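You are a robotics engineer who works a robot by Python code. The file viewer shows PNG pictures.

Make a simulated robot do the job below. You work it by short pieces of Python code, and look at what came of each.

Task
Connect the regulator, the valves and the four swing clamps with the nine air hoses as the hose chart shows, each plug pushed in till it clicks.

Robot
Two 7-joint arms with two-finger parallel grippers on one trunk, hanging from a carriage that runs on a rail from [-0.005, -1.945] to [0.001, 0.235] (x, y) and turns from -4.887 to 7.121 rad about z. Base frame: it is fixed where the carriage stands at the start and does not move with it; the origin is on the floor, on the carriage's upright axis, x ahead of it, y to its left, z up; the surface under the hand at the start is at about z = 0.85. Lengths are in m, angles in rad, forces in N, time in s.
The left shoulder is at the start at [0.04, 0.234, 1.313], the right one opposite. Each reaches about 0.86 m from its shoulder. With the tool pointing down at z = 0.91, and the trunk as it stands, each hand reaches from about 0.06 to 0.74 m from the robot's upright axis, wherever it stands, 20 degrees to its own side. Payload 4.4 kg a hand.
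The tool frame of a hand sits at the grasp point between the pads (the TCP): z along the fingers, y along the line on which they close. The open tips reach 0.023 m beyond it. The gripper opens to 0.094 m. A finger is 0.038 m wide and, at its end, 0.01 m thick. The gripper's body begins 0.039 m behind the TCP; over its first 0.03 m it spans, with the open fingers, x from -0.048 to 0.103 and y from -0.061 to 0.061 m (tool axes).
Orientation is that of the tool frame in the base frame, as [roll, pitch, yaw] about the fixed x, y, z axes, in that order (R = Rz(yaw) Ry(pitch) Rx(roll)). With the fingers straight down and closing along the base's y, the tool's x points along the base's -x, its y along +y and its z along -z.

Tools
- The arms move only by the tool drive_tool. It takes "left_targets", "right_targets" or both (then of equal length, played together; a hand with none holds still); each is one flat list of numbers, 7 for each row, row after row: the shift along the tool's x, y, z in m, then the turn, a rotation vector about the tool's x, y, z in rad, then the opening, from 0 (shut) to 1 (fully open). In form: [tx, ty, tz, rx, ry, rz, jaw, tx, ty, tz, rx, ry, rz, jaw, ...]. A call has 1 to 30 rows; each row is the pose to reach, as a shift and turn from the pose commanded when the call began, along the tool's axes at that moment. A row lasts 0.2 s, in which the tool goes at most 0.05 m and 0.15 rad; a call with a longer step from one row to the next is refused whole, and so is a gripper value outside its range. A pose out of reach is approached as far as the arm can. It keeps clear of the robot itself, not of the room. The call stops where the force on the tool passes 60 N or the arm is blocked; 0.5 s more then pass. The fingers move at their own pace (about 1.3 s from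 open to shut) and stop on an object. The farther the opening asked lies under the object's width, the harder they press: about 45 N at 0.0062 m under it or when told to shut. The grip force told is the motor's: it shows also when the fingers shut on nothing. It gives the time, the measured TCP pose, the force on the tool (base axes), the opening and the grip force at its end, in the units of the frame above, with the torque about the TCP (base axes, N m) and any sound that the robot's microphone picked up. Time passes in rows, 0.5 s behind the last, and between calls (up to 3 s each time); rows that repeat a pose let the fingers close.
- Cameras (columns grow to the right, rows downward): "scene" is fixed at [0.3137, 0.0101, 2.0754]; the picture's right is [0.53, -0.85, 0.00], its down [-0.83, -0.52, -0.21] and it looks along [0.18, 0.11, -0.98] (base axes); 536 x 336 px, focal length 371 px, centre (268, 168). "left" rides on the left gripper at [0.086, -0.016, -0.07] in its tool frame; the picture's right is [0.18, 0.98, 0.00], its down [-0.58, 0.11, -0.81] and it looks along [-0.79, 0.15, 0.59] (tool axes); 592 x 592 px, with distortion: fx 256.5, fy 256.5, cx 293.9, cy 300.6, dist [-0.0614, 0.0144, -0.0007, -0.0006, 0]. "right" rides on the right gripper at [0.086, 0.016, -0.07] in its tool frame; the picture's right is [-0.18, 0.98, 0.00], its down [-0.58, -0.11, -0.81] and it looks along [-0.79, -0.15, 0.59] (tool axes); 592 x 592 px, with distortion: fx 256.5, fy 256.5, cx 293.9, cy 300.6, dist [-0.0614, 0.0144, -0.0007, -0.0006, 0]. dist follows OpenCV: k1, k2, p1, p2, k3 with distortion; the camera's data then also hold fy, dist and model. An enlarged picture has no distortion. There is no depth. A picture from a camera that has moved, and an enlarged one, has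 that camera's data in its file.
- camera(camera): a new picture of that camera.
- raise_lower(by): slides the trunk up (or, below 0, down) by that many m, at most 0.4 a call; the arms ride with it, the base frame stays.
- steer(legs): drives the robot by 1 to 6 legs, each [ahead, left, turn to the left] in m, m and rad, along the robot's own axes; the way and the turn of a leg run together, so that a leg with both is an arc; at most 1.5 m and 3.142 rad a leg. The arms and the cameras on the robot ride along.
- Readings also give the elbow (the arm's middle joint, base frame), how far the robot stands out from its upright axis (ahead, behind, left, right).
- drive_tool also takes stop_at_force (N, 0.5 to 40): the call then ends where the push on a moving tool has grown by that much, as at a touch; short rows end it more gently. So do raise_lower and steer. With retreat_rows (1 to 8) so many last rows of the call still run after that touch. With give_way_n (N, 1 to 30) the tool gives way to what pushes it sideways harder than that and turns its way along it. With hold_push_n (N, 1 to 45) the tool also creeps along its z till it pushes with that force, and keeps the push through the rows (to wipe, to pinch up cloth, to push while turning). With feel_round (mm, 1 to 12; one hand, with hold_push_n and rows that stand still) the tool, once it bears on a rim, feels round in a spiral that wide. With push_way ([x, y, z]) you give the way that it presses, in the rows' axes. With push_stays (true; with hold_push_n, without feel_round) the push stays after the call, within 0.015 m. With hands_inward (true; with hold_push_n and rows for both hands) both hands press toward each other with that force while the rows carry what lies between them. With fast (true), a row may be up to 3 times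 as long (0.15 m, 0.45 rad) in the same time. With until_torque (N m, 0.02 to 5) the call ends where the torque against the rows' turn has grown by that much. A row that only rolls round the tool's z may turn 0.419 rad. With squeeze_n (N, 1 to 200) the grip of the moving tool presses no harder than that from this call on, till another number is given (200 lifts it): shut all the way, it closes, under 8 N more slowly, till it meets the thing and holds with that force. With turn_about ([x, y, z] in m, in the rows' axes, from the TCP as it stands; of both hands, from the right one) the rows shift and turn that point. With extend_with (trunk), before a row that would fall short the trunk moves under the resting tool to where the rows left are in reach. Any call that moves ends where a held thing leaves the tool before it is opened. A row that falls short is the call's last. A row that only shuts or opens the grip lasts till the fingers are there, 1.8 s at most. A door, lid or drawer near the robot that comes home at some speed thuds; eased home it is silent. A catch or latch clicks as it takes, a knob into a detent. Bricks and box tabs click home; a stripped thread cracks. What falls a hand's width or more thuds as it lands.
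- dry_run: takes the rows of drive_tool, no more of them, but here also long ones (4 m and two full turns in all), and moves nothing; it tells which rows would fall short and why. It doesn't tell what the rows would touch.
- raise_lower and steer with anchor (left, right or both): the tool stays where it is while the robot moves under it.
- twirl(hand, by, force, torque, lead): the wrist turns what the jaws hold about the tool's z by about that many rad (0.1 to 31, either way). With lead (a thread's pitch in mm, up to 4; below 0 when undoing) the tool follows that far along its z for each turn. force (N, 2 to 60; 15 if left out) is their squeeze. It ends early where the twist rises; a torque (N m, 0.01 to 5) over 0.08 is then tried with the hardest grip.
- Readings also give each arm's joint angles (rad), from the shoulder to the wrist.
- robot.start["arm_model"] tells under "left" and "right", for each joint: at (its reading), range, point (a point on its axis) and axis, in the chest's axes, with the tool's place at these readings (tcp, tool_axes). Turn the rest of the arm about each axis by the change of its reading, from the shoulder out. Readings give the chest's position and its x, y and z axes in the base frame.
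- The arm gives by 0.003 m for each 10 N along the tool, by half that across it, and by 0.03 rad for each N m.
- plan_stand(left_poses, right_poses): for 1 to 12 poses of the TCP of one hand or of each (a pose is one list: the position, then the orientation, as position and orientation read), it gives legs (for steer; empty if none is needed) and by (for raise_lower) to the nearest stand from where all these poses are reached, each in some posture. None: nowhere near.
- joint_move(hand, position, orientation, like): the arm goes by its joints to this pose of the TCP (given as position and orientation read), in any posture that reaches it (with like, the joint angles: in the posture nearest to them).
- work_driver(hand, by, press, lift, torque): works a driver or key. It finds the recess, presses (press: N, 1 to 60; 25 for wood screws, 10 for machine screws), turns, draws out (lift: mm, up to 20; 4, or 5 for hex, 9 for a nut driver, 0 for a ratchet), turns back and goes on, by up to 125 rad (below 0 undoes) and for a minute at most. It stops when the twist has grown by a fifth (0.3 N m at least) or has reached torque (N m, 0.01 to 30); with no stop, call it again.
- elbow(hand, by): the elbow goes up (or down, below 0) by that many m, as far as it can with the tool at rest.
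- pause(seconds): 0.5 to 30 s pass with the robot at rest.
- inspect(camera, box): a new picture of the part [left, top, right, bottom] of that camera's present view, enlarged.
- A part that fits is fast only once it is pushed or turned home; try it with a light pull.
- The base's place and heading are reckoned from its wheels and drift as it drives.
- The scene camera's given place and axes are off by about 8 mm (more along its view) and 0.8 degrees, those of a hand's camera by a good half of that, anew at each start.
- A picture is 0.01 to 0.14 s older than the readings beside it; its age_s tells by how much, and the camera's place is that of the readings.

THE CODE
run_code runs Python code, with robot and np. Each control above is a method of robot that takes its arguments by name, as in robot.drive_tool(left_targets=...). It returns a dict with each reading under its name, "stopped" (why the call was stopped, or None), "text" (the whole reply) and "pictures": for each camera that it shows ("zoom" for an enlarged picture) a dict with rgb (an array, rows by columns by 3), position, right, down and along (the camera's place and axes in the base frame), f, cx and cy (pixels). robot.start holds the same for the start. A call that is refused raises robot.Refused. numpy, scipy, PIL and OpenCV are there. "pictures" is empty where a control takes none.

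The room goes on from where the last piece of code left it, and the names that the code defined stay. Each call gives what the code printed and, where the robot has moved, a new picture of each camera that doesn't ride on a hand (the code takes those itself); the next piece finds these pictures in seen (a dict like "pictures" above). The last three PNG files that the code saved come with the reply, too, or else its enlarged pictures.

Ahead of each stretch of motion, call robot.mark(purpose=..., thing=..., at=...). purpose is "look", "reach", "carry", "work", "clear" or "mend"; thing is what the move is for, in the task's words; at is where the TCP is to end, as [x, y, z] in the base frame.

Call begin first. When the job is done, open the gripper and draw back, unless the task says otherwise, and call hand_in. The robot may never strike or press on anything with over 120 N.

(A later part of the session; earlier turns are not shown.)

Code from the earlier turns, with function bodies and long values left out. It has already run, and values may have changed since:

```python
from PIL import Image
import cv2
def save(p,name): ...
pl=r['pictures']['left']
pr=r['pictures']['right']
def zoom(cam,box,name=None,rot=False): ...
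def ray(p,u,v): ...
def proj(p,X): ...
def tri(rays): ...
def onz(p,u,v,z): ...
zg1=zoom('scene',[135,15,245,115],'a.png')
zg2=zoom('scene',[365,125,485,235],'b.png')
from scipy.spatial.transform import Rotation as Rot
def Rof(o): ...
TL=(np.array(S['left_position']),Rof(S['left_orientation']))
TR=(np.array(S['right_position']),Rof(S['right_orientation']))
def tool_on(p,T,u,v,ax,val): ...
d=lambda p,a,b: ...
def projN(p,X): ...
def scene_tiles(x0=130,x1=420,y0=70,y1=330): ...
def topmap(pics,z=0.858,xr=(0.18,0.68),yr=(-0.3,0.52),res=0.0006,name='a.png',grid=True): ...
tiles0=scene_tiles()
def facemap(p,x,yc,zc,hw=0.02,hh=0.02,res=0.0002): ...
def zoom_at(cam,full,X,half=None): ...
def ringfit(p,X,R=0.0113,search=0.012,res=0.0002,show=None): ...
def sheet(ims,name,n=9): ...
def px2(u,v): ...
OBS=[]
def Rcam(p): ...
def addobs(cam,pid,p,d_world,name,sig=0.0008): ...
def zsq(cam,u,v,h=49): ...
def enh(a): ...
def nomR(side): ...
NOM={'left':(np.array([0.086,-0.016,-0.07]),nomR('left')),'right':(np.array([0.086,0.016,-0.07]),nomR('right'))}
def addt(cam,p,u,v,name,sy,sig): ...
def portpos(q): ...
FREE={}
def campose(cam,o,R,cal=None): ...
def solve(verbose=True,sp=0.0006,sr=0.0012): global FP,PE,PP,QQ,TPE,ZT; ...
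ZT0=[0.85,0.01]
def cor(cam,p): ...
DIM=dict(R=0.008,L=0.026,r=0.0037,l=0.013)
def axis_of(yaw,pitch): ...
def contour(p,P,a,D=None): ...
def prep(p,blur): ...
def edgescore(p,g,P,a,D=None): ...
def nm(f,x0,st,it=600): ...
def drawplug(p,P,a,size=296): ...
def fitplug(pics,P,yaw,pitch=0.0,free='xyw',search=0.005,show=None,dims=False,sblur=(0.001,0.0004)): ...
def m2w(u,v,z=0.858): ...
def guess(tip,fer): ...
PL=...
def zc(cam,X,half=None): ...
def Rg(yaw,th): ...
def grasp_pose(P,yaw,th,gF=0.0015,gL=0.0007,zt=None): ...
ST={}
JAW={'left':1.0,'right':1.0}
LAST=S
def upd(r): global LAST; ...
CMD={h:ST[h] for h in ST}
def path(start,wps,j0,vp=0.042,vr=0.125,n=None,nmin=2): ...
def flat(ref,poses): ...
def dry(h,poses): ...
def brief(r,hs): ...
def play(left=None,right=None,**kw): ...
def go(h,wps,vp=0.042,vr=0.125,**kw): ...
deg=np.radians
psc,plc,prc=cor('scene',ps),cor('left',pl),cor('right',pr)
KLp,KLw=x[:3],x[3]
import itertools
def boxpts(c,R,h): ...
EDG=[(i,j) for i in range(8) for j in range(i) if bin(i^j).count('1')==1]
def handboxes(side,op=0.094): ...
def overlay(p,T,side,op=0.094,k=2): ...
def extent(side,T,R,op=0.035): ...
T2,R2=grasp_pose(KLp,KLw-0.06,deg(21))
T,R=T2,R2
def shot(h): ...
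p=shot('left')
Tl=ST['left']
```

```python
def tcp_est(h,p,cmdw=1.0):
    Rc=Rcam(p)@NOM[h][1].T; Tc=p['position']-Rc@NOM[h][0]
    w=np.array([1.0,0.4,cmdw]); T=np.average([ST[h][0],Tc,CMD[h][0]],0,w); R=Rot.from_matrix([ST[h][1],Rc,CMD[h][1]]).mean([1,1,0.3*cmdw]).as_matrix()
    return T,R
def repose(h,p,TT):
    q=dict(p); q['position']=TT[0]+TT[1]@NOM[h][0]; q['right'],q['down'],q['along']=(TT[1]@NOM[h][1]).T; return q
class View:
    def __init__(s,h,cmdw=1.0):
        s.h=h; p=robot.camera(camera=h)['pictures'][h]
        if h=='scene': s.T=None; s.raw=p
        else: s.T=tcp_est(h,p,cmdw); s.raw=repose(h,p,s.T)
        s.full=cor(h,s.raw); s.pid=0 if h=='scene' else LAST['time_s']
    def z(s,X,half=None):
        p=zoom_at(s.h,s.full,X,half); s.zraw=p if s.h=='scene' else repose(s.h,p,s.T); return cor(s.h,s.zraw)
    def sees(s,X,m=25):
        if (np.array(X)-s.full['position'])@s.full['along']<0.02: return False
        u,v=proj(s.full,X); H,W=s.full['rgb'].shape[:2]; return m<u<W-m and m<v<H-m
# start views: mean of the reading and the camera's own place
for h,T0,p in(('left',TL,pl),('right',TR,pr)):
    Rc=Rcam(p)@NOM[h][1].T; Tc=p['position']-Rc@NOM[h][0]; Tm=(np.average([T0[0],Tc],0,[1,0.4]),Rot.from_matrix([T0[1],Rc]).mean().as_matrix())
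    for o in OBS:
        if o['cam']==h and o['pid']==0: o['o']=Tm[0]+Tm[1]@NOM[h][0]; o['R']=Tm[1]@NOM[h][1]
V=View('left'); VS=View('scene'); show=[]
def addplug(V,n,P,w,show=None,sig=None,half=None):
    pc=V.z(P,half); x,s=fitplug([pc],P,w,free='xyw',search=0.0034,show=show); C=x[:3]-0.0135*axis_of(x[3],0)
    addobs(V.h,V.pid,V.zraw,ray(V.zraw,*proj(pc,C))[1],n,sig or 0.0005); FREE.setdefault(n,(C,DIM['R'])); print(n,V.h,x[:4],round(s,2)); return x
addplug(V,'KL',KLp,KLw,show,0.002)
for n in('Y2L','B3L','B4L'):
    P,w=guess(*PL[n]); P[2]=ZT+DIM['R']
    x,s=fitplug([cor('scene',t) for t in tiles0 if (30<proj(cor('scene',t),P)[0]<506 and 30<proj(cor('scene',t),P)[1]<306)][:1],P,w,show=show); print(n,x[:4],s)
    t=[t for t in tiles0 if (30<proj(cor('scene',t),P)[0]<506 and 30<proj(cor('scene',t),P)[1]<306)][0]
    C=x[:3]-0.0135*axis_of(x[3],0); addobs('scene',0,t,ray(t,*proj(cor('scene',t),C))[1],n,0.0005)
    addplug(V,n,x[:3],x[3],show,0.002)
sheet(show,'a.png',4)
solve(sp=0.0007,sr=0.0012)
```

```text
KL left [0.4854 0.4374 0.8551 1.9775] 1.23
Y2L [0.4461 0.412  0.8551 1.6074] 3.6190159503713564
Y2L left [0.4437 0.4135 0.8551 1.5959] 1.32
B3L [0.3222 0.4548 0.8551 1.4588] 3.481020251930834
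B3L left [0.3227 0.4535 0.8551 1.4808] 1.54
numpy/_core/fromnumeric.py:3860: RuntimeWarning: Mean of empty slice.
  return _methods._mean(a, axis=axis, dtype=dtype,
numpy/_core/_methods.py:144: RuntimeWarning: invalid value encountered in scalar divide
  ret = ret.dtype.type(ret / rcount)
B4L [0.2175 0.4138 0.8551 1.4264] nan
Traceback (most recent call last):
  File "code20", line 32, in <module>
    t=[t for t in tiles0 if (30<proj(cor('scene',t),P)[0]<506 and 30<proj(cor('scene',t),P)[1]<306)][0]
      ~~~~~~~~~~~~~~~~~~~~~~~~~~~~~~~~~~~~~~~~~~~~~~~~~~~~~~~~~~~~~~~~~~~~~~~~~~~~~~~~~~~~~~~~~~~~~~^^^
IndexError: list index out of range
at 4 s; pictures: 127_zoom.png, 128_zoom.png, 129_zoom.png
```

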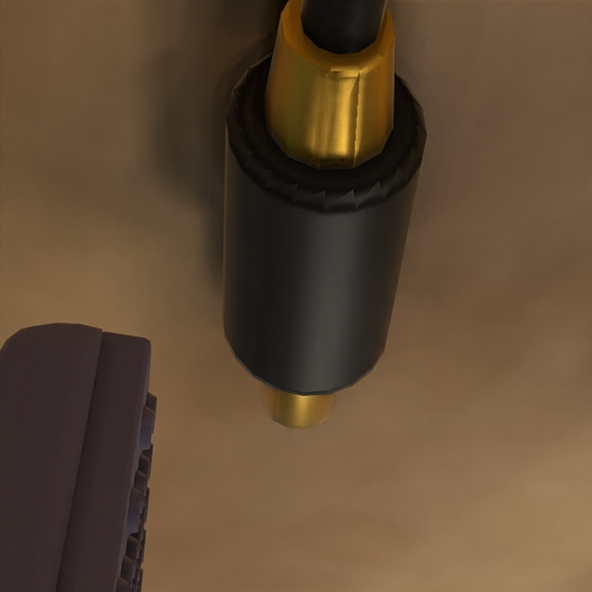

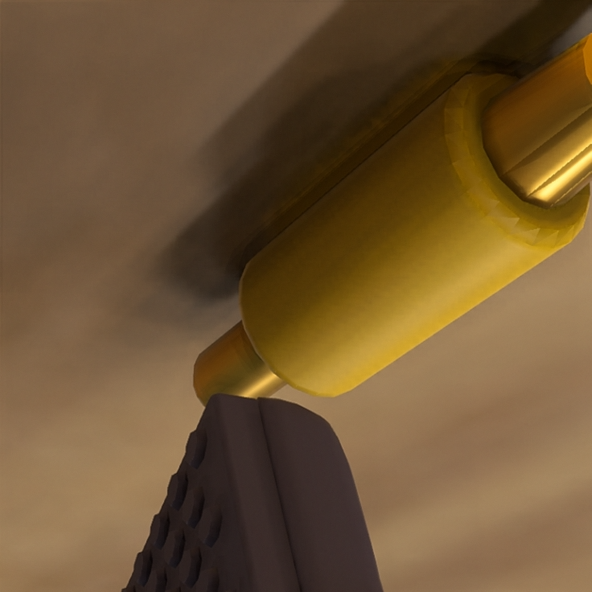

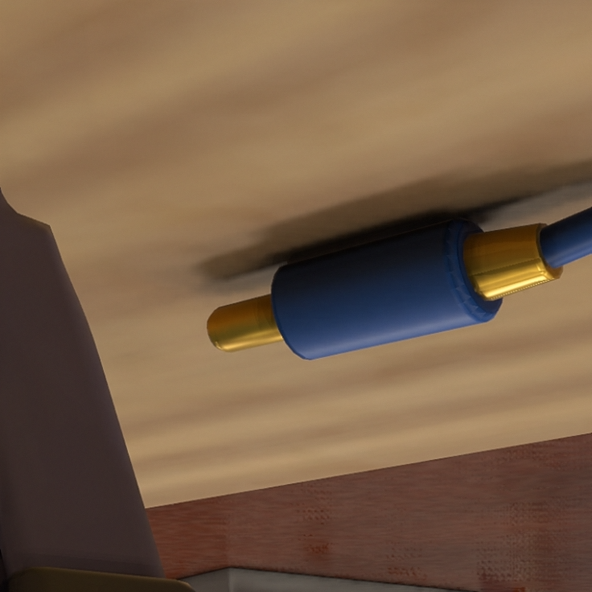

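```python
solve(sp=0.0007,sr=0.0012); print(FP)
V=View('left'); pc=V.z(KLp-0.01*axis_of(KLw,0),60)
P=KLp.copy(); P[2]=ZT+DIM['R']
for fr,dm in(('xyw',False),('xyzw',False),('xyzwp',False),('xyw',True)):
    x,s=fitplug([pc],P,KLw,free=fr,search=0.0034,show=show,dims=dm,sblur=(0.001,0.0004,0.00015)); print(fr,x,s)
sheet(show,'a.png',4)
```

```text
rms 0.21630410599327535 0.2930073633047876 worst [('left', 4.4, 'B3L', np.float64(2.3)), ('left', 4.4, 'KL', np.float64(1.0)), ('scene', 0, 'B3L', np.float64(0.9)), ('scene', 0, 'KL', np.float64(0.7))]
scene [-0.0007 -0.0096 -0.0144 -0.0044 -0.0066  0.0045] sd [0.0018 0.0018 0.0017 0.0015 0.0015 0.0016]
left [-0.0004 -0.0006  0.0028  0.0057 -0.007   0.0008] sd [0.0002 0.0006 0.0007 0.0015 0.0017 0.001 ]
right [-0.002   0.0018  0.0024 -0.0037  0.0062  0.0019] sd [0.0002 0.0006 0.0007 0.0015 0.0016 0.001 ]
q [ 0.5865  0.1994  1.0192 -0.0027  0.07    0.05    0.1649 -0.1302  0.16    0.0599  0.0749  0.025   0.2049 -0.0001] 
sd [0.0006 0.0006 0.0011 0.0015 0.0001 0.0002 0.0004 0.0006 0.0003 0.0002 0.0003 0.0009 0.0006 0.0011]
tool pts {'near': array([0.0189, 0.0477, 0.0224]), 'far': array([-0.0182,  0.0476,  0.0225]), 's1': array([ 0.0266,  0.0391, -0.0483]), 's2': array([ 0.0266,  0.0215, -0.0483])}
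table 0.8489393111139851 0.001224877918211312
('left', 0) [-0.0001  0.0002  0.0005 -0.0002  0.0004  0.0002]
('left', 4.4) [ 0.0001 -0.0004 -0.0002 -0.0001  0.0006 -0.0003]
('right', 0) [-0.0001  0.0002 -0.0003  0.0002 -0.0001  0.0003]
{'KL': array([0.4924, 0.4208, 0.8573]), 'KR': array([ 0.5739, -0.0828,  0.8566]), 'Y1R': array([ 0.4911, -0.2635,  0.8567]), 'Y2L': array([0.4462, 0.3973, 0.8568]), 'B3L': array([0.3206, 0.4398, 0.856 ])}
xyw [0.487  0.4343 0.8567 1.9693 0.     0.0077 0.027  0.0035] 1.7638084262496123
xyzw [0.4857 0.4367 0.8551 1.9688 0.     0.0077 0.027  0.0035] 1.695161673085483
xyzwp [ 0.4873  0.4334  0.8573  1.9748 -0.0253  0.0077  0.027   0.0035] 1.821013258846177
xyw [0.487  0.434  0.8567 1.9758 0.     0.0079 0.0259 0.004 ] 1.963071590631618
at 4 s; pictures: a.png
```

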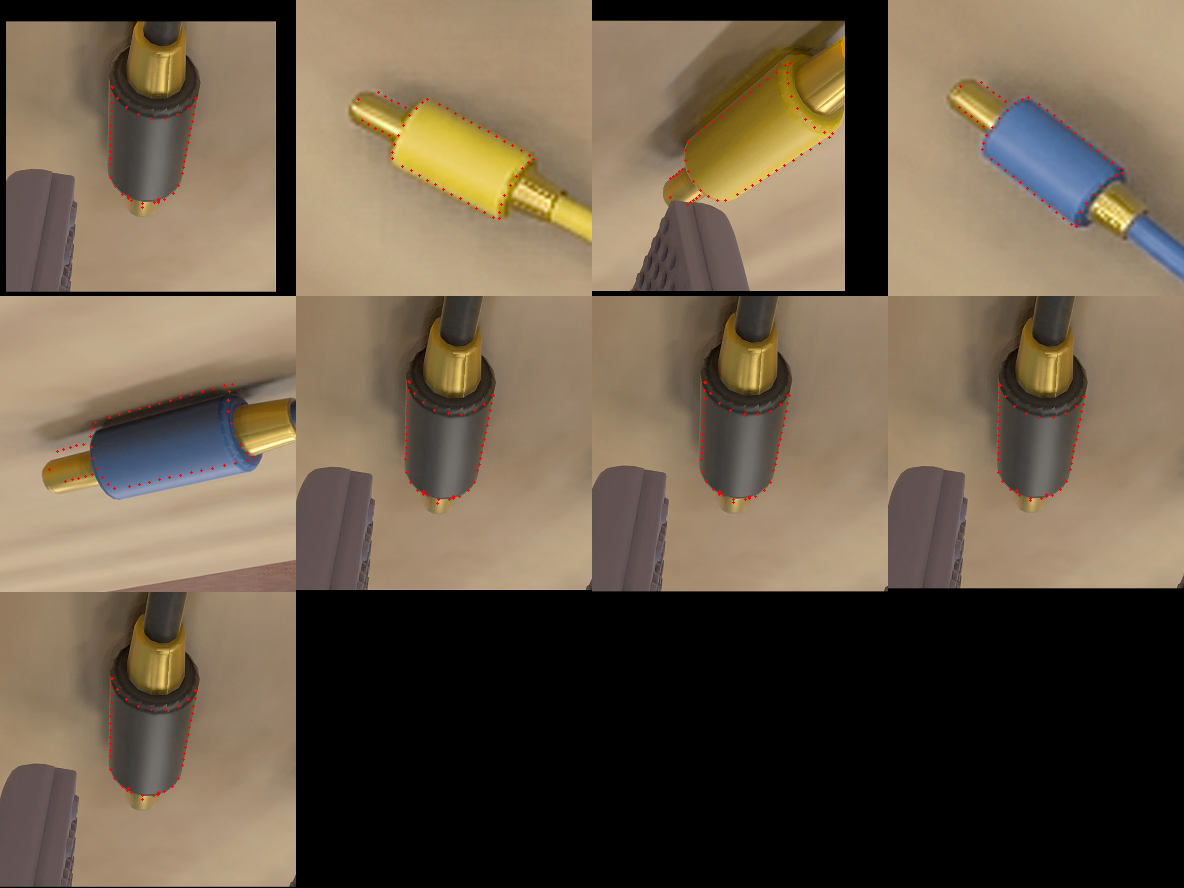

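```python
DIM.update(R=0.008,L=0.026,r=0.004,l=0.014)
OBS[:]=[o for o in OBS if not(o['name']=='B3L' and o['cam']=='left')]
for n in FREE: FREE[n]=(FREE[n][0],0.008)
ZT0[:]=[0.85,0.002]
solve(sp=0.0007,sr=0.0012)
V=View('left'); pc=V.z(KLp-0.01*axis_of(KLw,0),60); P=KLp.copy(); P[2]=ZT+0.008
x,s=fitplug([pc],P,KLw,search=0.002,sblur=(0.001,0.0004,0.00015)); print(x,s, V.T[0]-CMD['left'][0])
KLp,KLw=x[:3],x[3]
T,R=grasp_pose(KLp,KLw-0.05,deg(21),gF=0.001,gL=-0.0003)
T[:2]+= (KLp-0.021*axis_of(KLw,0)-(KLp-0.021*axis_of(KLw-0.05,0)))[:2]
robot.mark(purpose='reach',thing='black hose, left plug',at=T.tolist())
r=go('left',[(T+[0,0,0.012],R,0.34),(T,R,0.32)],vp=0.012)
V=View('left'); save(V.z(KLp-0.01*axis_of(KLw,0),75),'a.png')
```

```text
rms 0.09862285040246604 0.28979616603949604 worst [('left', 4.4, 'KL', np.float64(0.5)), ('right', 0, 'KR', np.float64(0.4)), ('scene', 0, 'Y2L', np.float64(0.4)), ('scene', 0, 'KL', np.float64(0.4))]
scene [-0.0005 -0.0096 -0.0138 -0.0042 -0.0065  0.0047] sd [0.0017 0.0018 0.0017 0.0015 0.0015 0.0016]
left [-0.0004 -0.0006  0.0031  0.006  -0.0071  0.0004] sd [0.0002 0.0005 0.0008 0.0015 0.0017 0.001 ]
right [-0.002   0.0018  0.0027 -0.0037  0.0063  0.002 ] sd [0.0002 0.0005 0.0008 0.0015 0.0016 0.001 ]
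q [ 0.5867  0.1991  1.0197 -0.0028  0.0699  0.0499  0.1646 -0.1298  0.1598  0.0599  0.0748  0.025   0.2046 -0.0001] 
sd [0.0007 0.0006 0.001  0.0015 0.0001 0.0002 0.0004 0.0006 0.0003 0.0002 0.0003 0.0009 0.0006 0.0011]
tool pts {'near': array([0.0188, 0.0476, 0.0224]), 'far': array([-0.0182,  0.0475,  0.0225]), 's1': array([ 0.0265,  0.039 , -0.0482]), 's2': array([ 0.0265,  0.0214, -0.0482])}
table 0.849820422278564 0.001117915146030859
('left', 0) [ 0.      0.      0.0005 -0.0004  0.0001 -0.0001]
('left', 4.4) [ 0.     -0.0003 -0.0003 -0.0002  0.     -0.    ]
('right', 0) [-0.0001  0.0002 -0.0002  0.0003 -0.0001  0.0003]
[0.4878 0.4325 0.8578 1.9742 0.     0.008  0.026  0.004 ] 1.7066975312573038 [-0.0006  0.0007 -0.0002]
t 5.9 stopped None
left [0.4975 0.408  0.8786] err [-0.0006  0.0004  0.0008] [-0.0038  0.0002  0.002 ] F [-0.3, 0.2, 0.8] open 0.0309 0.1 q [1.332, 0.831, -2.047, 1.445, 1.276, -1.232, 2.709]
  > left joints allow a turn about the tool's z of: [5.76, -0.349]
at 6 s; pictures: scene, a.png
```

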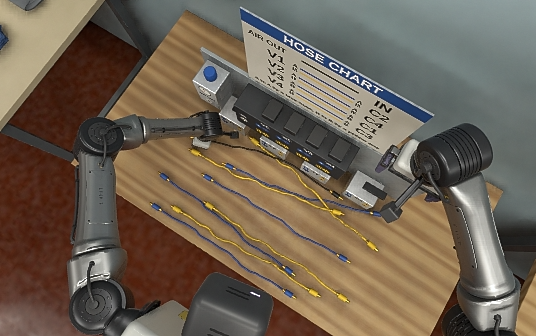

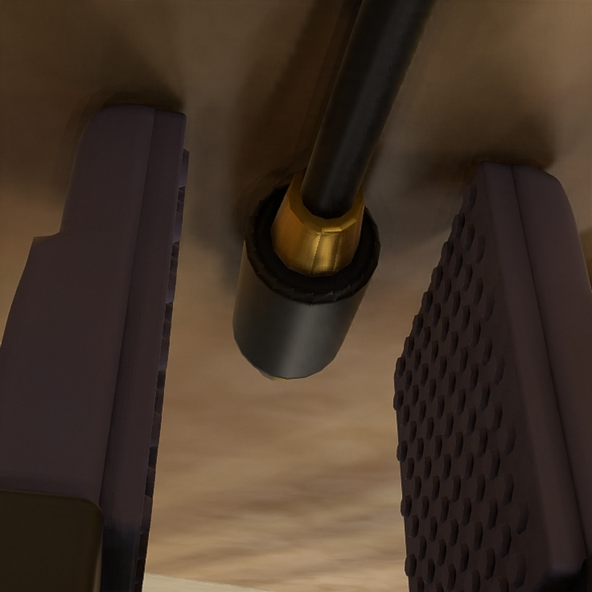

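```python
T=CMD['left'][0]+[0,0,-0.0006]; R=CMD['left'][1]
r=play(left=[(T,R,0.2),(T,R,0.0),(T,R,0.0)])
def inhand(h,th,show=None,free='xzp',P0=None,cmdw=1.0):
    """pose of the held plug in the frame of the tool levelled by th (x along the plug, z up)"""
    V=View(h,cmdw); T,R=V.T; Rl=Rg(0,th)@R.T   # world -> levelled frame at the TCP
    P0=np.array([0.001+0.019*np.cos(th)+0.023*np.sin(th),0,0.008-0.019*np.sin(th)-0.023*np.cos(th)]) if P0 is None else P0
    pc=V.z(T+Rl.T@(P0-[0.015,0,0]),56); q=dict(pc); q['position']=Rl@(pc['position']-T)
    for k in('right','down','along'): q[k]=Rl@pc[k]
    return q,P0
q,P0=inhand('left',deg(21)); print(P0); save(q,'a.png')
```

```text
t 7.3 stopped None
left [0.4978 0.408  0.8784] err [-0.0003  0.0004  0.0012] [-0.0031 -0.0017  0.0012] F [0.0, -0.1, 0.0] open 0.0145 45.4 q [1.33, 0.829, -2.046, 1.443, 1.274, -1.23, 2.709]
  > left joints allow a turn about the tool's z of: [5.76, -0.349]
[ 0.027   0.     -0.0203]
at 7 s; pictures: scene, a.png
```

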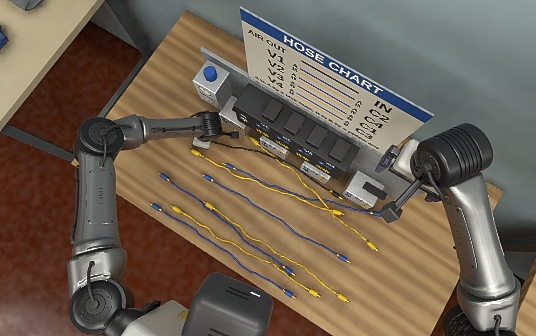

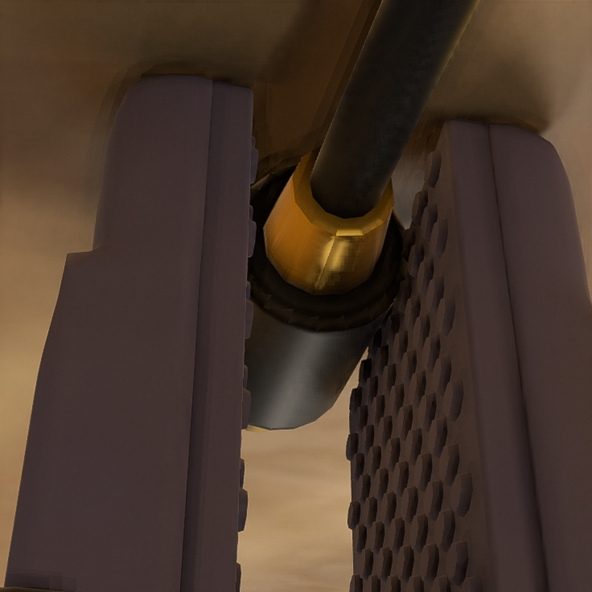

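```python
qref=q
def incontour(q,P,a):
    c=q['position']; w=c-P; n1=w-(w@a)*a; n1/=np.linalg.norm(n1); n2=np.cross(a,n1); out=[]
    for s,R_ in((0,0.008),(-0.026,0.008),(-0.037,0.0045),(-0.027,0.0055),(0.013,0.004)):
        out.append(np.array([P+s*a+R_*(np.cos(t)*n1+np.sin(t)*n2) for t in np.linspace(-np.pi,np.pi,40)]))
    return out
def indraw(q,P,a):
    im=enh(q['rgb']).copy()
    for c in incontour(q,P,a):
        for u in projN(q,c): cv2.circle(im,(int(round(u[0])),int(round(u[1]))),1,(255,0,0),-1)
    return im
Image.fromarray(indraw(q,P0+[0,0,-0.0003],axis_of(0,0))).save('a.png')
print([onz(psc,*uv,0.85) for uv in[(88,138),(186,12),(500,190),(400,336)]])
th=deg(21); T=CMD['left'][0]
up=[(T+[0,0.005,0.05],CMD['left'][1],0),(np.array([0.515,0.45,1.12]),Rg(1.3,th),0),(np.array([0.53,0.50,1.36]),Rg(0.7,th),0),(np.array([0.47,0.56,1.43]),Rg(0.5,th),0),(np.array([0.39,0.59,1.42]),Rg(0.4,th),0)]
pp=path(CMD['left'],up,0,vp=0.03); print(len(pp)); dry('left',pp[-30:]);
```

```text
[array([0.2924, 0.7487, 0.85  ]), array([0.8774, 0.7355, 0.85  ]), array([ 0.8784, -0.5426,  0.85  ]), array([ 0.2953, -0.4723,  0.85  ])]
26
every row is in reach
at 7 s; pictures: scene, a.png
```

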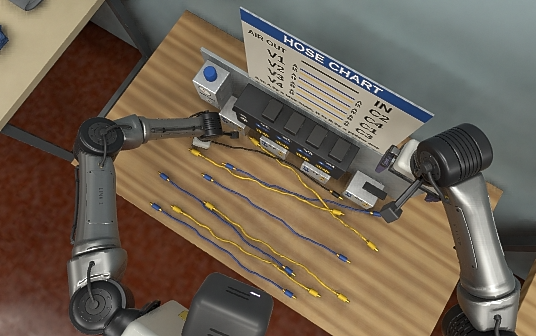

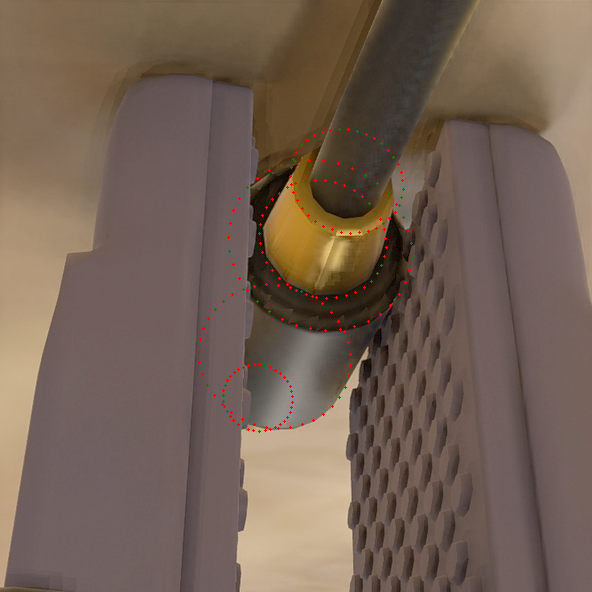

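```python
robot.mark(purpose='carry',thing='black hose, to AIR OUT, drawing its far end clear of the clamps',at=(PP['OUT']+[-0.027,0,0.02]).tolist())
r=play(left=pp)
q,P0=inhand('left',deg(21)); Image.fromarray(indraw(q,P0+[0,0,-0.0003],axis_of(0,0))).save('a.png')
save(shot('left'),'b.png')
```

```text
t 13.0 stopped None
left [0.3903 0.5901 1.4213] err [0.0003 0.0001 0.0013] [-0.     -0.0038  0.001 ] F [-1.2, -0.2, -0.9] open 0.0145 44.9 q [2.402, 1.466, -1.691, 1.674, 1.513, -1.957, 0.543]
  > left joints allow a turn about the tool's z of: [3.491, -2.443]
at 14 s; pictures: scene, a.png, b.png
```

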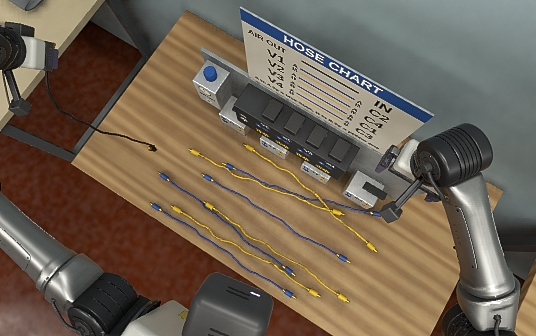

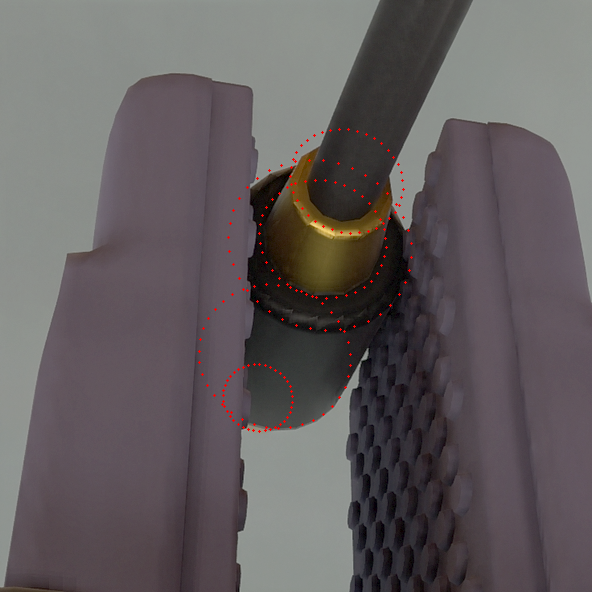

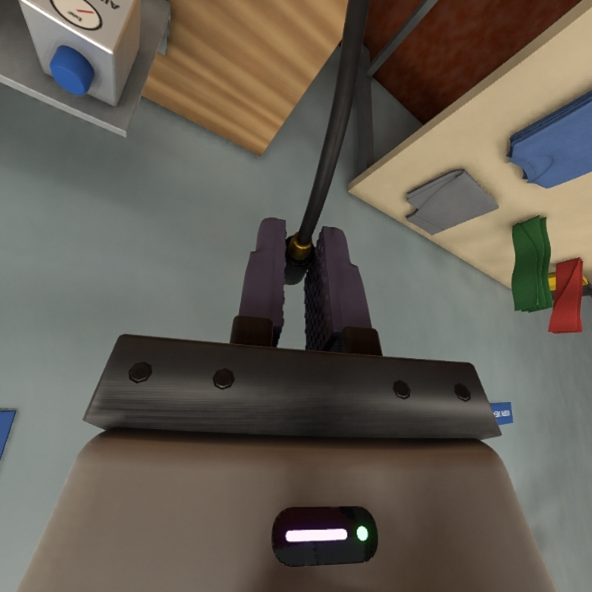

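```python
p=cor('scene',zoom('scene',[0,30,220,200],'a.png'))
for z in(0.86,0.9,0.95): print(onz(psc,153,147,z))
```

```text
[0.385  0.5325 0.86  ]
[0.3829 0.5156 0.9   ]
[0.3802 0.4946 0.95  ]
at 17 s; pictures: a.png
```

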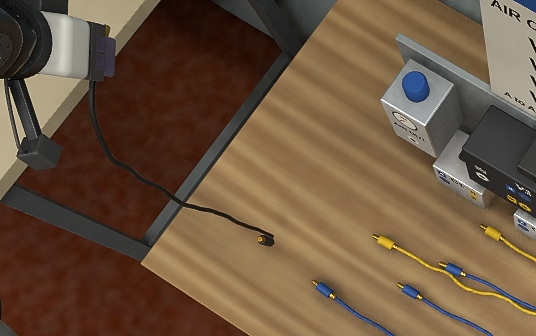

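```python
p=cor('scene',zoom('scene',[105,118,195,174],'a.png'))
r=robot.camera(camera='right'); save(r['pictures']['right'],'b.png')
```

```text
at 20 s; pictures: a.png, b.png
```

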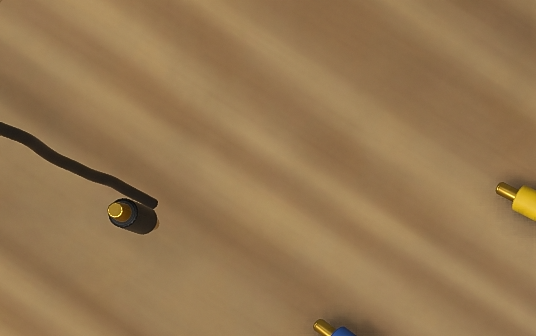

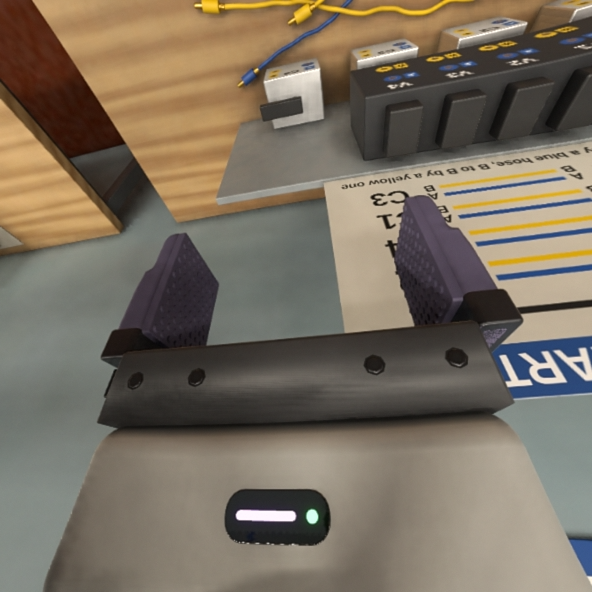

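```python
def ins_pose(port,P0,th,gap,pitch=0.0):
    """TCP pose that puts the plug's shoulder gap before the port; P0: shoulder in the levelled tool frame"""
    yaw=QQ[3]; Rz=Rot.from_euler('z',yaw).as_matrix(); Ry=Rot.from_euler('y',pitch).as_matrix()
    return PP[port]-gap*axis_of(yaw,0)-Rz@Ry@P0, Rz@Ry@Rg(0,th)
PH=P0+[0,0,-0.0003]
T,R=ins_pose('OUT',PH,th,0.045)
wps=[(np.array([0.395,0.62,1.33]),Rg(0.4,th),0),(np.array([0.45,0.61,1.22]),Rg(0.35,th),0),(np.array([0.50,0.54,1.10]),Rg(0.15,th),0),(T+[-0.008,0.035,0.008],R,0),(T,R,0)]
pp=path(CMD['left'],wps,0,vp=0.026); print(len(pp)); dry('left',pp)
r=play(left=pp)
V=View('left'); save(V.full,'b.png')
q,_=inhand('left',th); Image.fromarray(indraw(q,PH,axis_of(0,0))).save('a.png')
```

```text
23
every row is in reach
t 28.3 stopped None
left [0.5154 0.404  1.0418] err [0.0001 0.0001 0.0015] [ 0.0024 -0.0025  0.0043] F [-0.2, 0.5, -0.5] open 0.0145 44.9 q [1.74, 1.176, -2.14, 1.88, 1.203, -0.895, 0.855]
  > left joints allow a turn about the tool's z of: [3.84, -2.094]
at 29 s; pictures: scene, b.png, a.png
```

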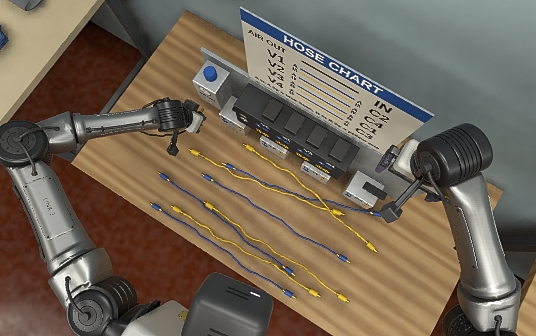

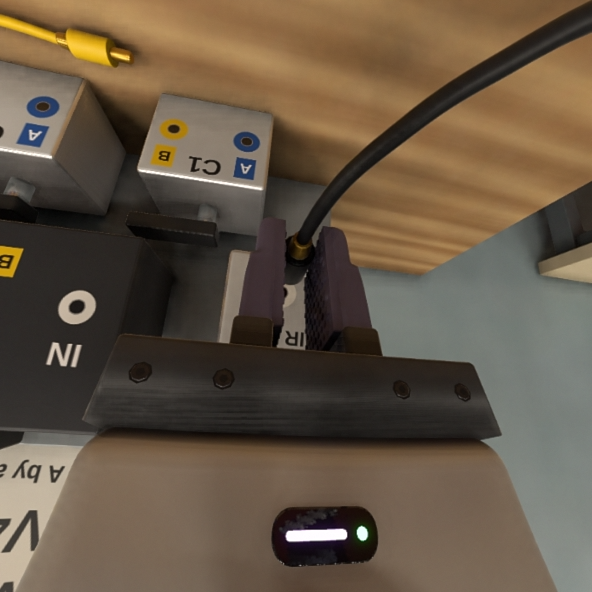

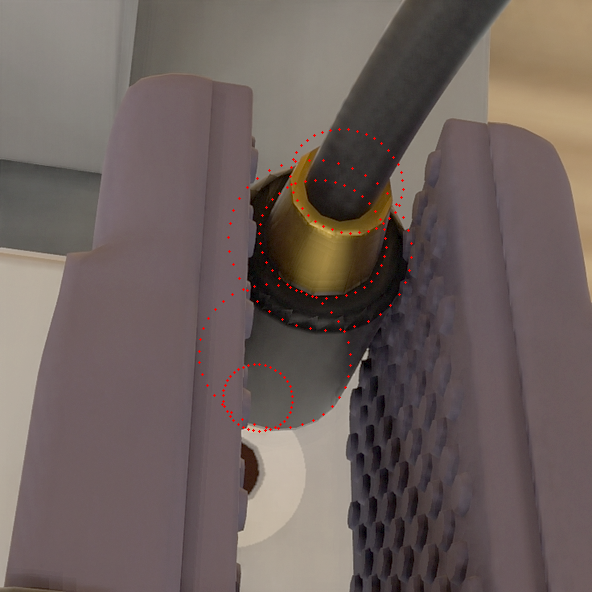

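```python
def rebase(h,k=0.4,kr=0.4):
    e=ST[h][0]-CMD[h][0]; er=Rot.from_matrix(ST[h][1]@CMD[h][1].T).as_rotvec()
    CMD[h]=(CMD[h][0]+k*e,Rot.from_rotvec(kr*er).as_matrix()@CMD[h][1])
rebase('left',0.75,0.5)
def rings(V,names,show=None,add=True):
    out={}
    for n in names:
        if not V.sees(PP[n]): print(n,'not seen'); continue
        z=V.z(PP[n],60); Xp,info=ringfit(z,PP[n],R=0.011,search=0.003,show=show); out[n]=Xp-PP[n]
        print(n,(Xp-PP[n])*1000,np.round(info,4))
        if add: addobs(V.h,V.pid,V.zraw,ray(V.zraw,*proj(z,Xp))[1],n,0.0008)
    return out
V=View('left'); show=[]; d=rings(V,['IN','C1A','C1B','C2A'],show); sheet(show,'a.png',4)
solve(sp=0.0005,sr=0.0012)
```

```text
IN [ 0.      0.5745 -0.0999] [0.0111 0.011  7.6463]
C1A [0.     0.3212 0.2036] [0.011  0.011  5.0866]
C1B [0.     0.5038 0.1564] [0.0111 0.011  4.332 ]
C2A [0.     0.6236 0.1283] [0.0111 0.011  5.3577]
rms 0.10454258611923291 0.29169250032818583 worst [('left', 4.4, 'KL', np.float64(0.6)), ('right', 0, 'KR', np.float64(0.5)), ('left', 0, 'KR', np.float64(0.4)), ('scene', 0, 'Y2L', np.float64(0.4))]
scene [-0.0007 -0.0097 -0.0141 -0.0042 -0.0064  0.0048] sd [0.0017 0.0017 0.0015 0.0015 0.0014 0.0014]
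left [-0.0003 -0.0005  0.0029  0.0059 -0.0073  0.0004] sd [0.0002 0.0005 0.0007 0.0014 0.0015 0.001 ]
right [-0.002   0.0019  0.0024 -0.0038  0.0062  0.002 ] sd [0.0002 0.0005 0.0007 0.0015 0.0016 0.0009]
q [ 0.5868  0.1992  1.0197 -0.0029  0.0699  0.0499  0.1647 -0.1299  0.1598  0.0599  0.0749  0.025   0.2046 -0.0001] 
sd [0.0006 0.0004 0.0008 0.0013 0.0001 0.0002 0.0003 0.0005 0.0002 0.0002 0.0003 0.0004 0.0005 0.0011]
tool pts {'near': array([0.0189, 0.0477, 0.0224]), 'far': array([-0.0182,  0.0476,  0.0224]), 's1': array([ 0.0266,  0.0391, -0.0484]), 's2': array([ 0.0266,  0.0214, -0.0484])}
table 0.8498515216702355 0.0008990664051335136
('left', 0) [ 0.0001  0.0001  0.0004 -0.0003  0.     -0.    ]
('left', 4.4) [ 0.     -0.0002 -0.0002 -0.0002 -0.     -0.    ]
('left', 28.3) [-0.0001 -0.0001  0.     -0.0001 -0.     -0.0001]
('right', 0) [-0.      0.0001 -0.0002  0.0003 -0.0001  0.0003]
at 30 s; pictures: a.png
```

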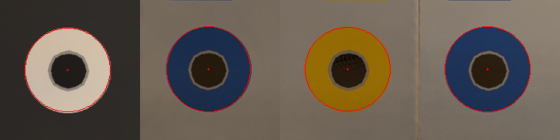

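```python
def gapnow(h,port,P0,th):
    T,R=ST[h]; P=T+R@Rg(0,th).T@P0; d=P-PP[port]; return np.round(d*1000,1)
T,R=ins_pose('OUT',PH,th,0.0)
robot.mark(purpose='work',thing='black hose plug into AIR OUT',at=T.tolist())
off=np.array([0,0.0003,0])
rows=[(ins_pose('OUT',PH,th,g)[0]+off,R,0) for g in(0.04,0.035,0.03,0.025,0.021,0.018,0.015,0.012,0.009,0.006,0.004,0.002,0.0,-0.002,-0.003)]
r=play(left=rows,stop_at_force=14); print(gapnow('left','OUT',PH,th),r['left_ft_torque'])
q,_=inhand('left',th,cmdw=0); Image.fromarray(indraw(q,PH,axis_of(0,0))).save('a.png')
```

```text
t 33.4 stopped stopped in row 15 (left hand): the force on the tool changed by as much as was asked; the commanded pose now lies on the row's line, as far along as the tool got
left [0.5585 0.4024 1.0405] err [-0.0049 -0.0018  0.0003] [-0.0005  0.0065 -0.0029] F [-4.0, -0.2, 0.2] open 0.0145 45.5 q [1.703, 1.079, -2.1, 1.714, 1.311, -0.873, 0.756]
  > left joints allow a turn about the tool's z of: [3.84, -2.269]
  > heard: snap
  > stopped in row 15 (left hand): the force on the tool changed by as much as was asked; the commanded pose now lies on the row's line, as far along as the tool got
[-2.  -1.6  0.1] [-0.02, -0.09, 0.02]
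at 33 s; pictures: scene, a.png
```

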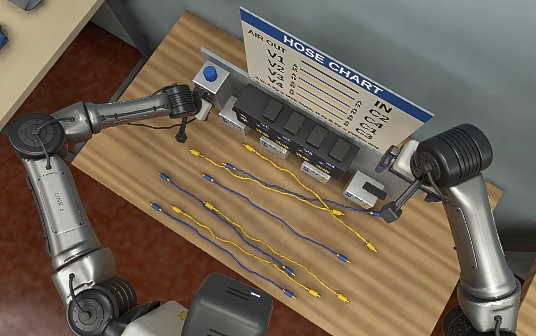

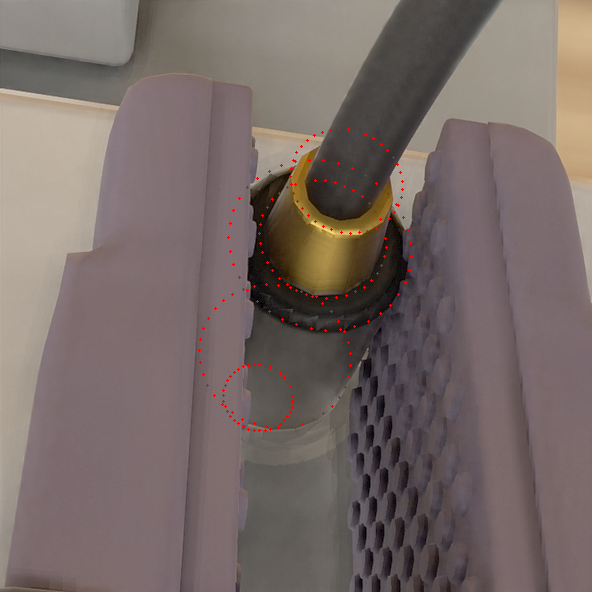

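```python
T,R=CMD['left']; CMD['left']=(np.array([ST['left'][0][0]+0.001,T[1],T[2]]),R)
T=CMD['left'][0]+[-0.003,0,0]
robot.mark(purpose='work',thing='light pull on the black plug in AIR OUT',at=T.tolist())
r=play(left=[(T+[0.0015,0,0],R,0),(T,R,0)]); print(gapnow('left','OUT',PH,th),r['left_ft_torque'])
V=View('left',0); d=rings(V,['IN','C1A','C1B'],add=False); print(V.T[0]-ST['left'][0]); save(V.z(PP['OUT']+[-0.01,0,0],56),'a.png')
```

```text
t 33.8 stopped None
left [0.5583 0.4023 1.0402] err [ 0.0018 -0.0019 -0.    ] [ 0.0024 -0.0005 -0.0047] F [2.8, -0.9, -1.8] open 0.0145 45.0 q [1.702, 1.082, -2.101, 1.723, 1.292, -0.869, 0.768]
  > left joints allow a turn about the tool's z of: [3.84, -2.269]
[-2.1 -1.7  0. ] [0.03, 0.02, -0.01]
IN not seen
C1A [ 0.     -1.4223 -0.5803] [0.0111 0.0111 5.497 ]
C1B [ 0.     -1.5933 -0.7395] [0.0112 0.011  4.4448]
[ 0.0001  0.0005 -0.0007]
at 34 s; pictures: scene, a.png
```

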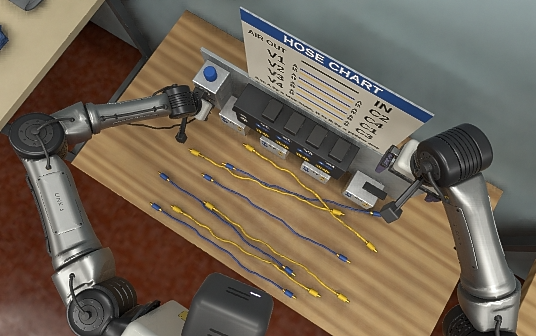

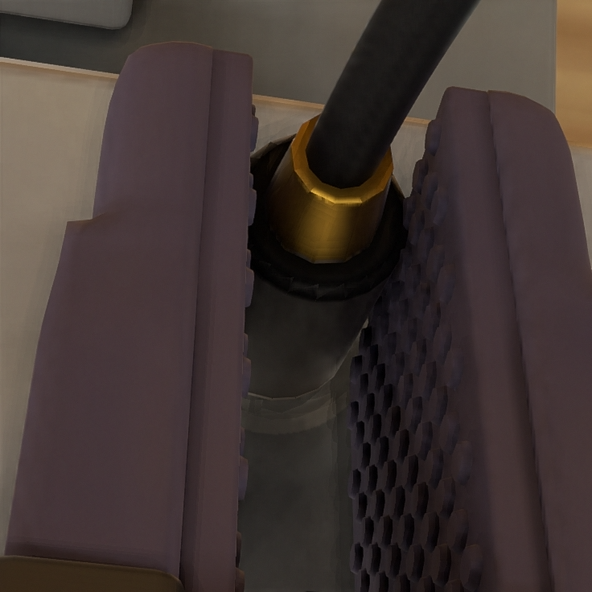

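```python
def scenemap(name='map.png',xr=(0.16,0.68),yr=(-0.52,0.74),res=0.0008,z=0.858):
    full=cor('scene',robot.camera(camera='scene')['pictures']['scene']); ts=[]
    for top in range(30,336-30,66):
        for left in range(60,480,104):
            t=min(top,336-70); b=[left,t,left+110,t+70]
            c=np.array([onz(full,u,v,z) for u in(b[0],b[2]) for v in(b[1],b[3])])
            if c[:,0].min()>xr[1] or c[:,0].max()<xr[0] or c[:,1].min()>yr[1] or c[:,1].max()<yr[0]: continue
            ts.append(cor('scene',robot.inspect(camera='scene',box=b)['pictures']['zoom']))
    global MAP,TILES; MAP=(xr,yr,res); TILES=ts
    return topmap([full]+ts,z,xr,yr,res,name)
def m2w(u,v,z=0.858): return np.array([MAP[0][1]-v*MAP[2],MAP[1][1]-u*MAP[2],z])
_=scenemap()
```

```text
at 34 s; pictures: map.png
```

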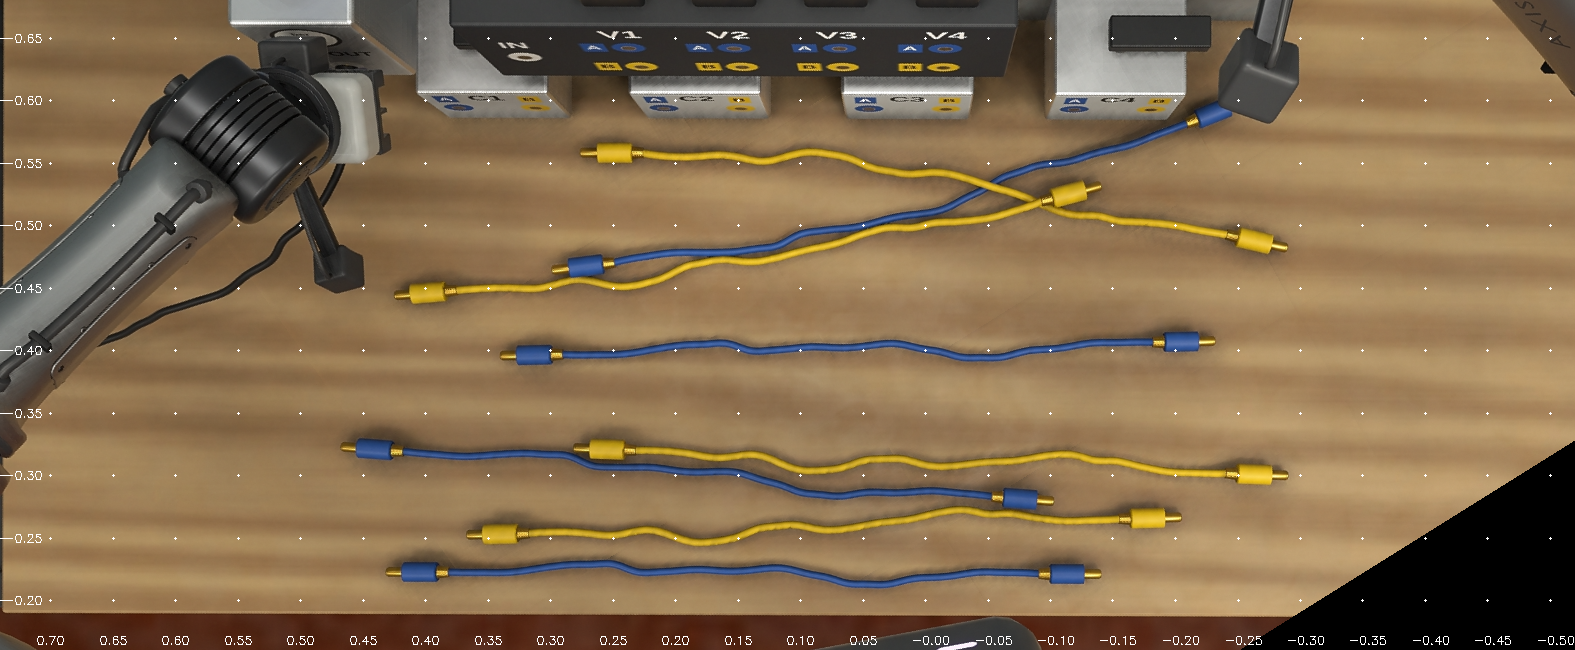

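```python
def sceneplug(tip,fer,show=None,free='xyw'):
    t,f=m2w(*tip),m2w(*fer); a=(t-f)/np.linalg.norm(t-f); P=t-0.014*a; P[2]=ZT+0.008
    VS=View('scene'); x,s=fitplug([VS.z(P)],P,np.arctan2(a[1],a[0]),free=free,search=0.0034,show=show); print('plug',x[:5],round(s,2)); return x[:3],x[3]
show=[]; P,w=sceneplug((395,295),(456,290),show); sheet(show,'a.png',1)
th=deg(18); Tg,Rgr=grasp_pose(P,w,th,gF=0.0015,gL=0.0)
T,R=CMD['left']
robot.mark(purpose='clear',thing='black hose plug in AIR OUT',at=(T+[-0.02,0,0.04]).tolist())
r=play(left=[(T+[0.001,0,0],R,0.33)])
robot.mark(purpose='reach',thing='yellow hose for C1 B, left plug',at=Tg.tolist())
wps=[(T+[-0.018,-0.002,0.035],R,0.36),(np.array([0.47,0.365,1.075]),Rg(0.5,th),0.36),(np.array([0.44,0.36,0.99]),Rg(1.25,th),0.36),(Tg+[0,-0.004,0.03],Rgr,0.36)]
r=go('left',wps,vp=0.035); rebase('left',0.25,0.25)
V=View('left'); save(V.full,'b.png')
zoom('scene',[170,80,230,130],'c.png');
```

```text
plug [0.4452 0.4099 0.8579 1.6565 0.    ] 3.16
t 34.8 stopped None
left [0.5573 0.4048 1.0388] err [-0.0002  0.0006 -0.0014] [-0.0005  0.0015 -0.0039] F [0.2, 0.8, 0.2] open 0.0312 0.1 q [1.702, 1.084, -2.1, 1.719, 1.3, -0.869, 0.759]
  > left joints allow a turn about the tool's z of: [3.84, -2.269]
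t 38.6 stopped None
left [0.4459 0.3793 0.9076] err [-0.0016 -0.      0.    ] [-0.0004  0.0024 -0.0041] F [0.2, 0.6, 0.9] open 0.0331 0.0 q [1.386, 0.955, -2.072, 1.78, 1.122, -1.241, 2.67]
  > left joints allow a turn about the tool's z of: [5.76, -0.349]
at 39 s; pictures: scene, a.png, b.png, c.png
```

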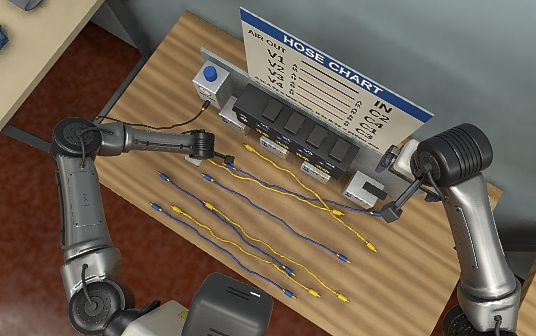

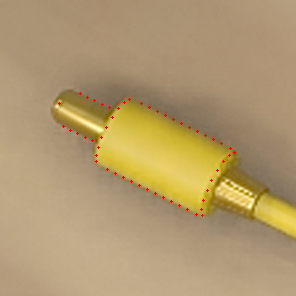

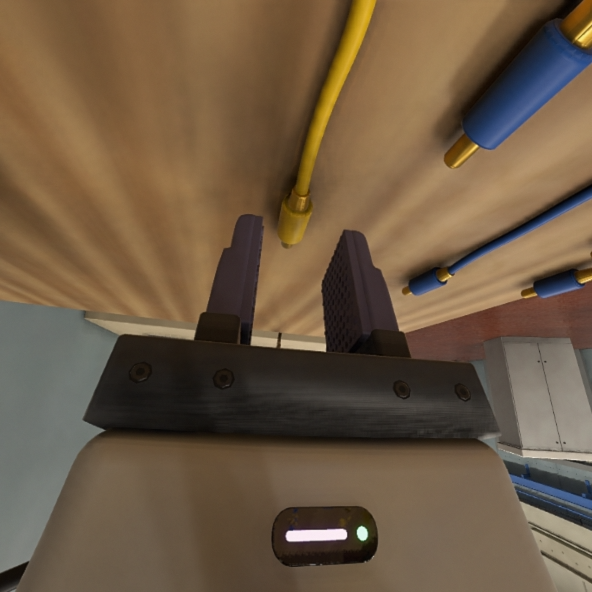

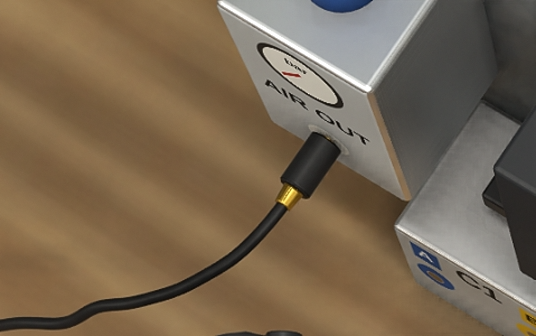

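```python
show=[]
VS=View('scene'); zz=VS.z(PP['OUT']); x,s=fitplug([zz],PP['OUT']-[0.001,0,0],QQ[3],free='xyw',search=0.0017,show=show); print('seat',(x[:3]-PP['OUT'])*1000,x[3],s)
def handplug(h,P,w,show=None,free='xyw',search=0.0017):
    V=View(h); pc=V.z(P-0.01*axis_of(w,0),60); x,s=fitplug([pc],P,w,free=free,search=search,show=show,sblur=(0.0008,0.0003,0.00015)); print('hand fit',x[:5],(x[:3]-P)*1000,round(x[3]-w,3),round(s,2),'pose-cmd',(V.T[0]-CMD[h][0])*1000); return x[:3],x[3]
P2,w2=handplug('left',P,w,show); sheet(show,'a.png',2)
```

```text
seat [-1.6441  0.0347  0.    ] -0.007207777420562856 2.958075370156857
hand fit [0.445  0.4103 0.8579 1.655  0.    ] [-0.1743  0.4145  0.    ] -0.001 2.18 pose-cmd [-0.4797 -0.0252 -0.096 ]
at 39 s; pictures: a.png
```

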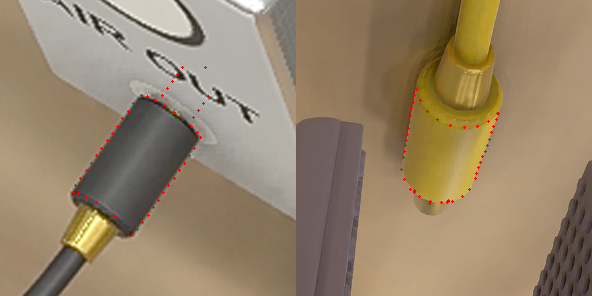

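```python
HELD={}
def pick(h,P,w,th,gF=0.001,gL=-0.0003,op=0.32,dw=0.0):
    T,R=grasp_pose(P,w+dw,th,gF,gL); T[:2]+=(0.021*(axis_of(w+dw,0)-axis_of(w,0)))[:2]
    pp=path(CMD[h],[(T+[0,0,0.01],R,op),(T,R,op)],JAW[h],vp=0.014)
    r=play(**{h:pp+[(T,R,op),(T,R,0.0),(T,R,0.0)]})
    q,P0=inhand(h,th); P0=np.array([gF+0.019*np.cos(th)+0.023*np.sin(th),0,0.008-0.0003-0.019*np.sin(th)-0.023*np.cos(th)])
    HELD[h]=dict(th=th,P=P0,pitch=0.0); Image.fromarray(indraw(q,P0,axis_of(0,0))).save('a.png'); return q
q=pick('left',(P+P2)/2,w2,th)
T=CMD['left'][0]; Ti,Ri=ins_pose('C1B',HELD['left']['P'],th,0.04)
up=[(T+[0,0.003,0.05],CMD['left'][1],0),(np.array([0.425,0.42,1.12]),Rg(1.35,th),0),(np.array([0.43,0.48,1.36]),Rg(0.9,th),0),(np.array([0.41,0.56,1.42]),Rg(0.6,th),0),(np.array([0.385,0.62,1.38]),Rg(0.4,th),0)]
dn=[(np.array([0.41,0.56,1.26]),Rg(0.1,th),0),(np.array([0.44,0.42,1.09]),Rg(-0.15,th),0),(np.array([0.485,0.32,0.955]),Rg(-0.08,th),0),(Ti,Ri,0)]
dry('left',[(w_[0],w_[1],0) for w_ in up+dn]);
```

```text
t 40.8 stopped None
left [0.4463 0.3848 0.8776] err [-0.001   0.0008  0.0003] [-0.0004  0.0024 -0.0026] F [0.4, 0.3, 0.1] open 0.0145 45.0 q [1.333, 0.923, -2.091, 1.705, 1.101, -1.176, 2.669]
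  > left joints allow a turn about the tool's z of: [5.76, -0.349]
every row is in reach
at 41 s; pictures: scene, a.png
```

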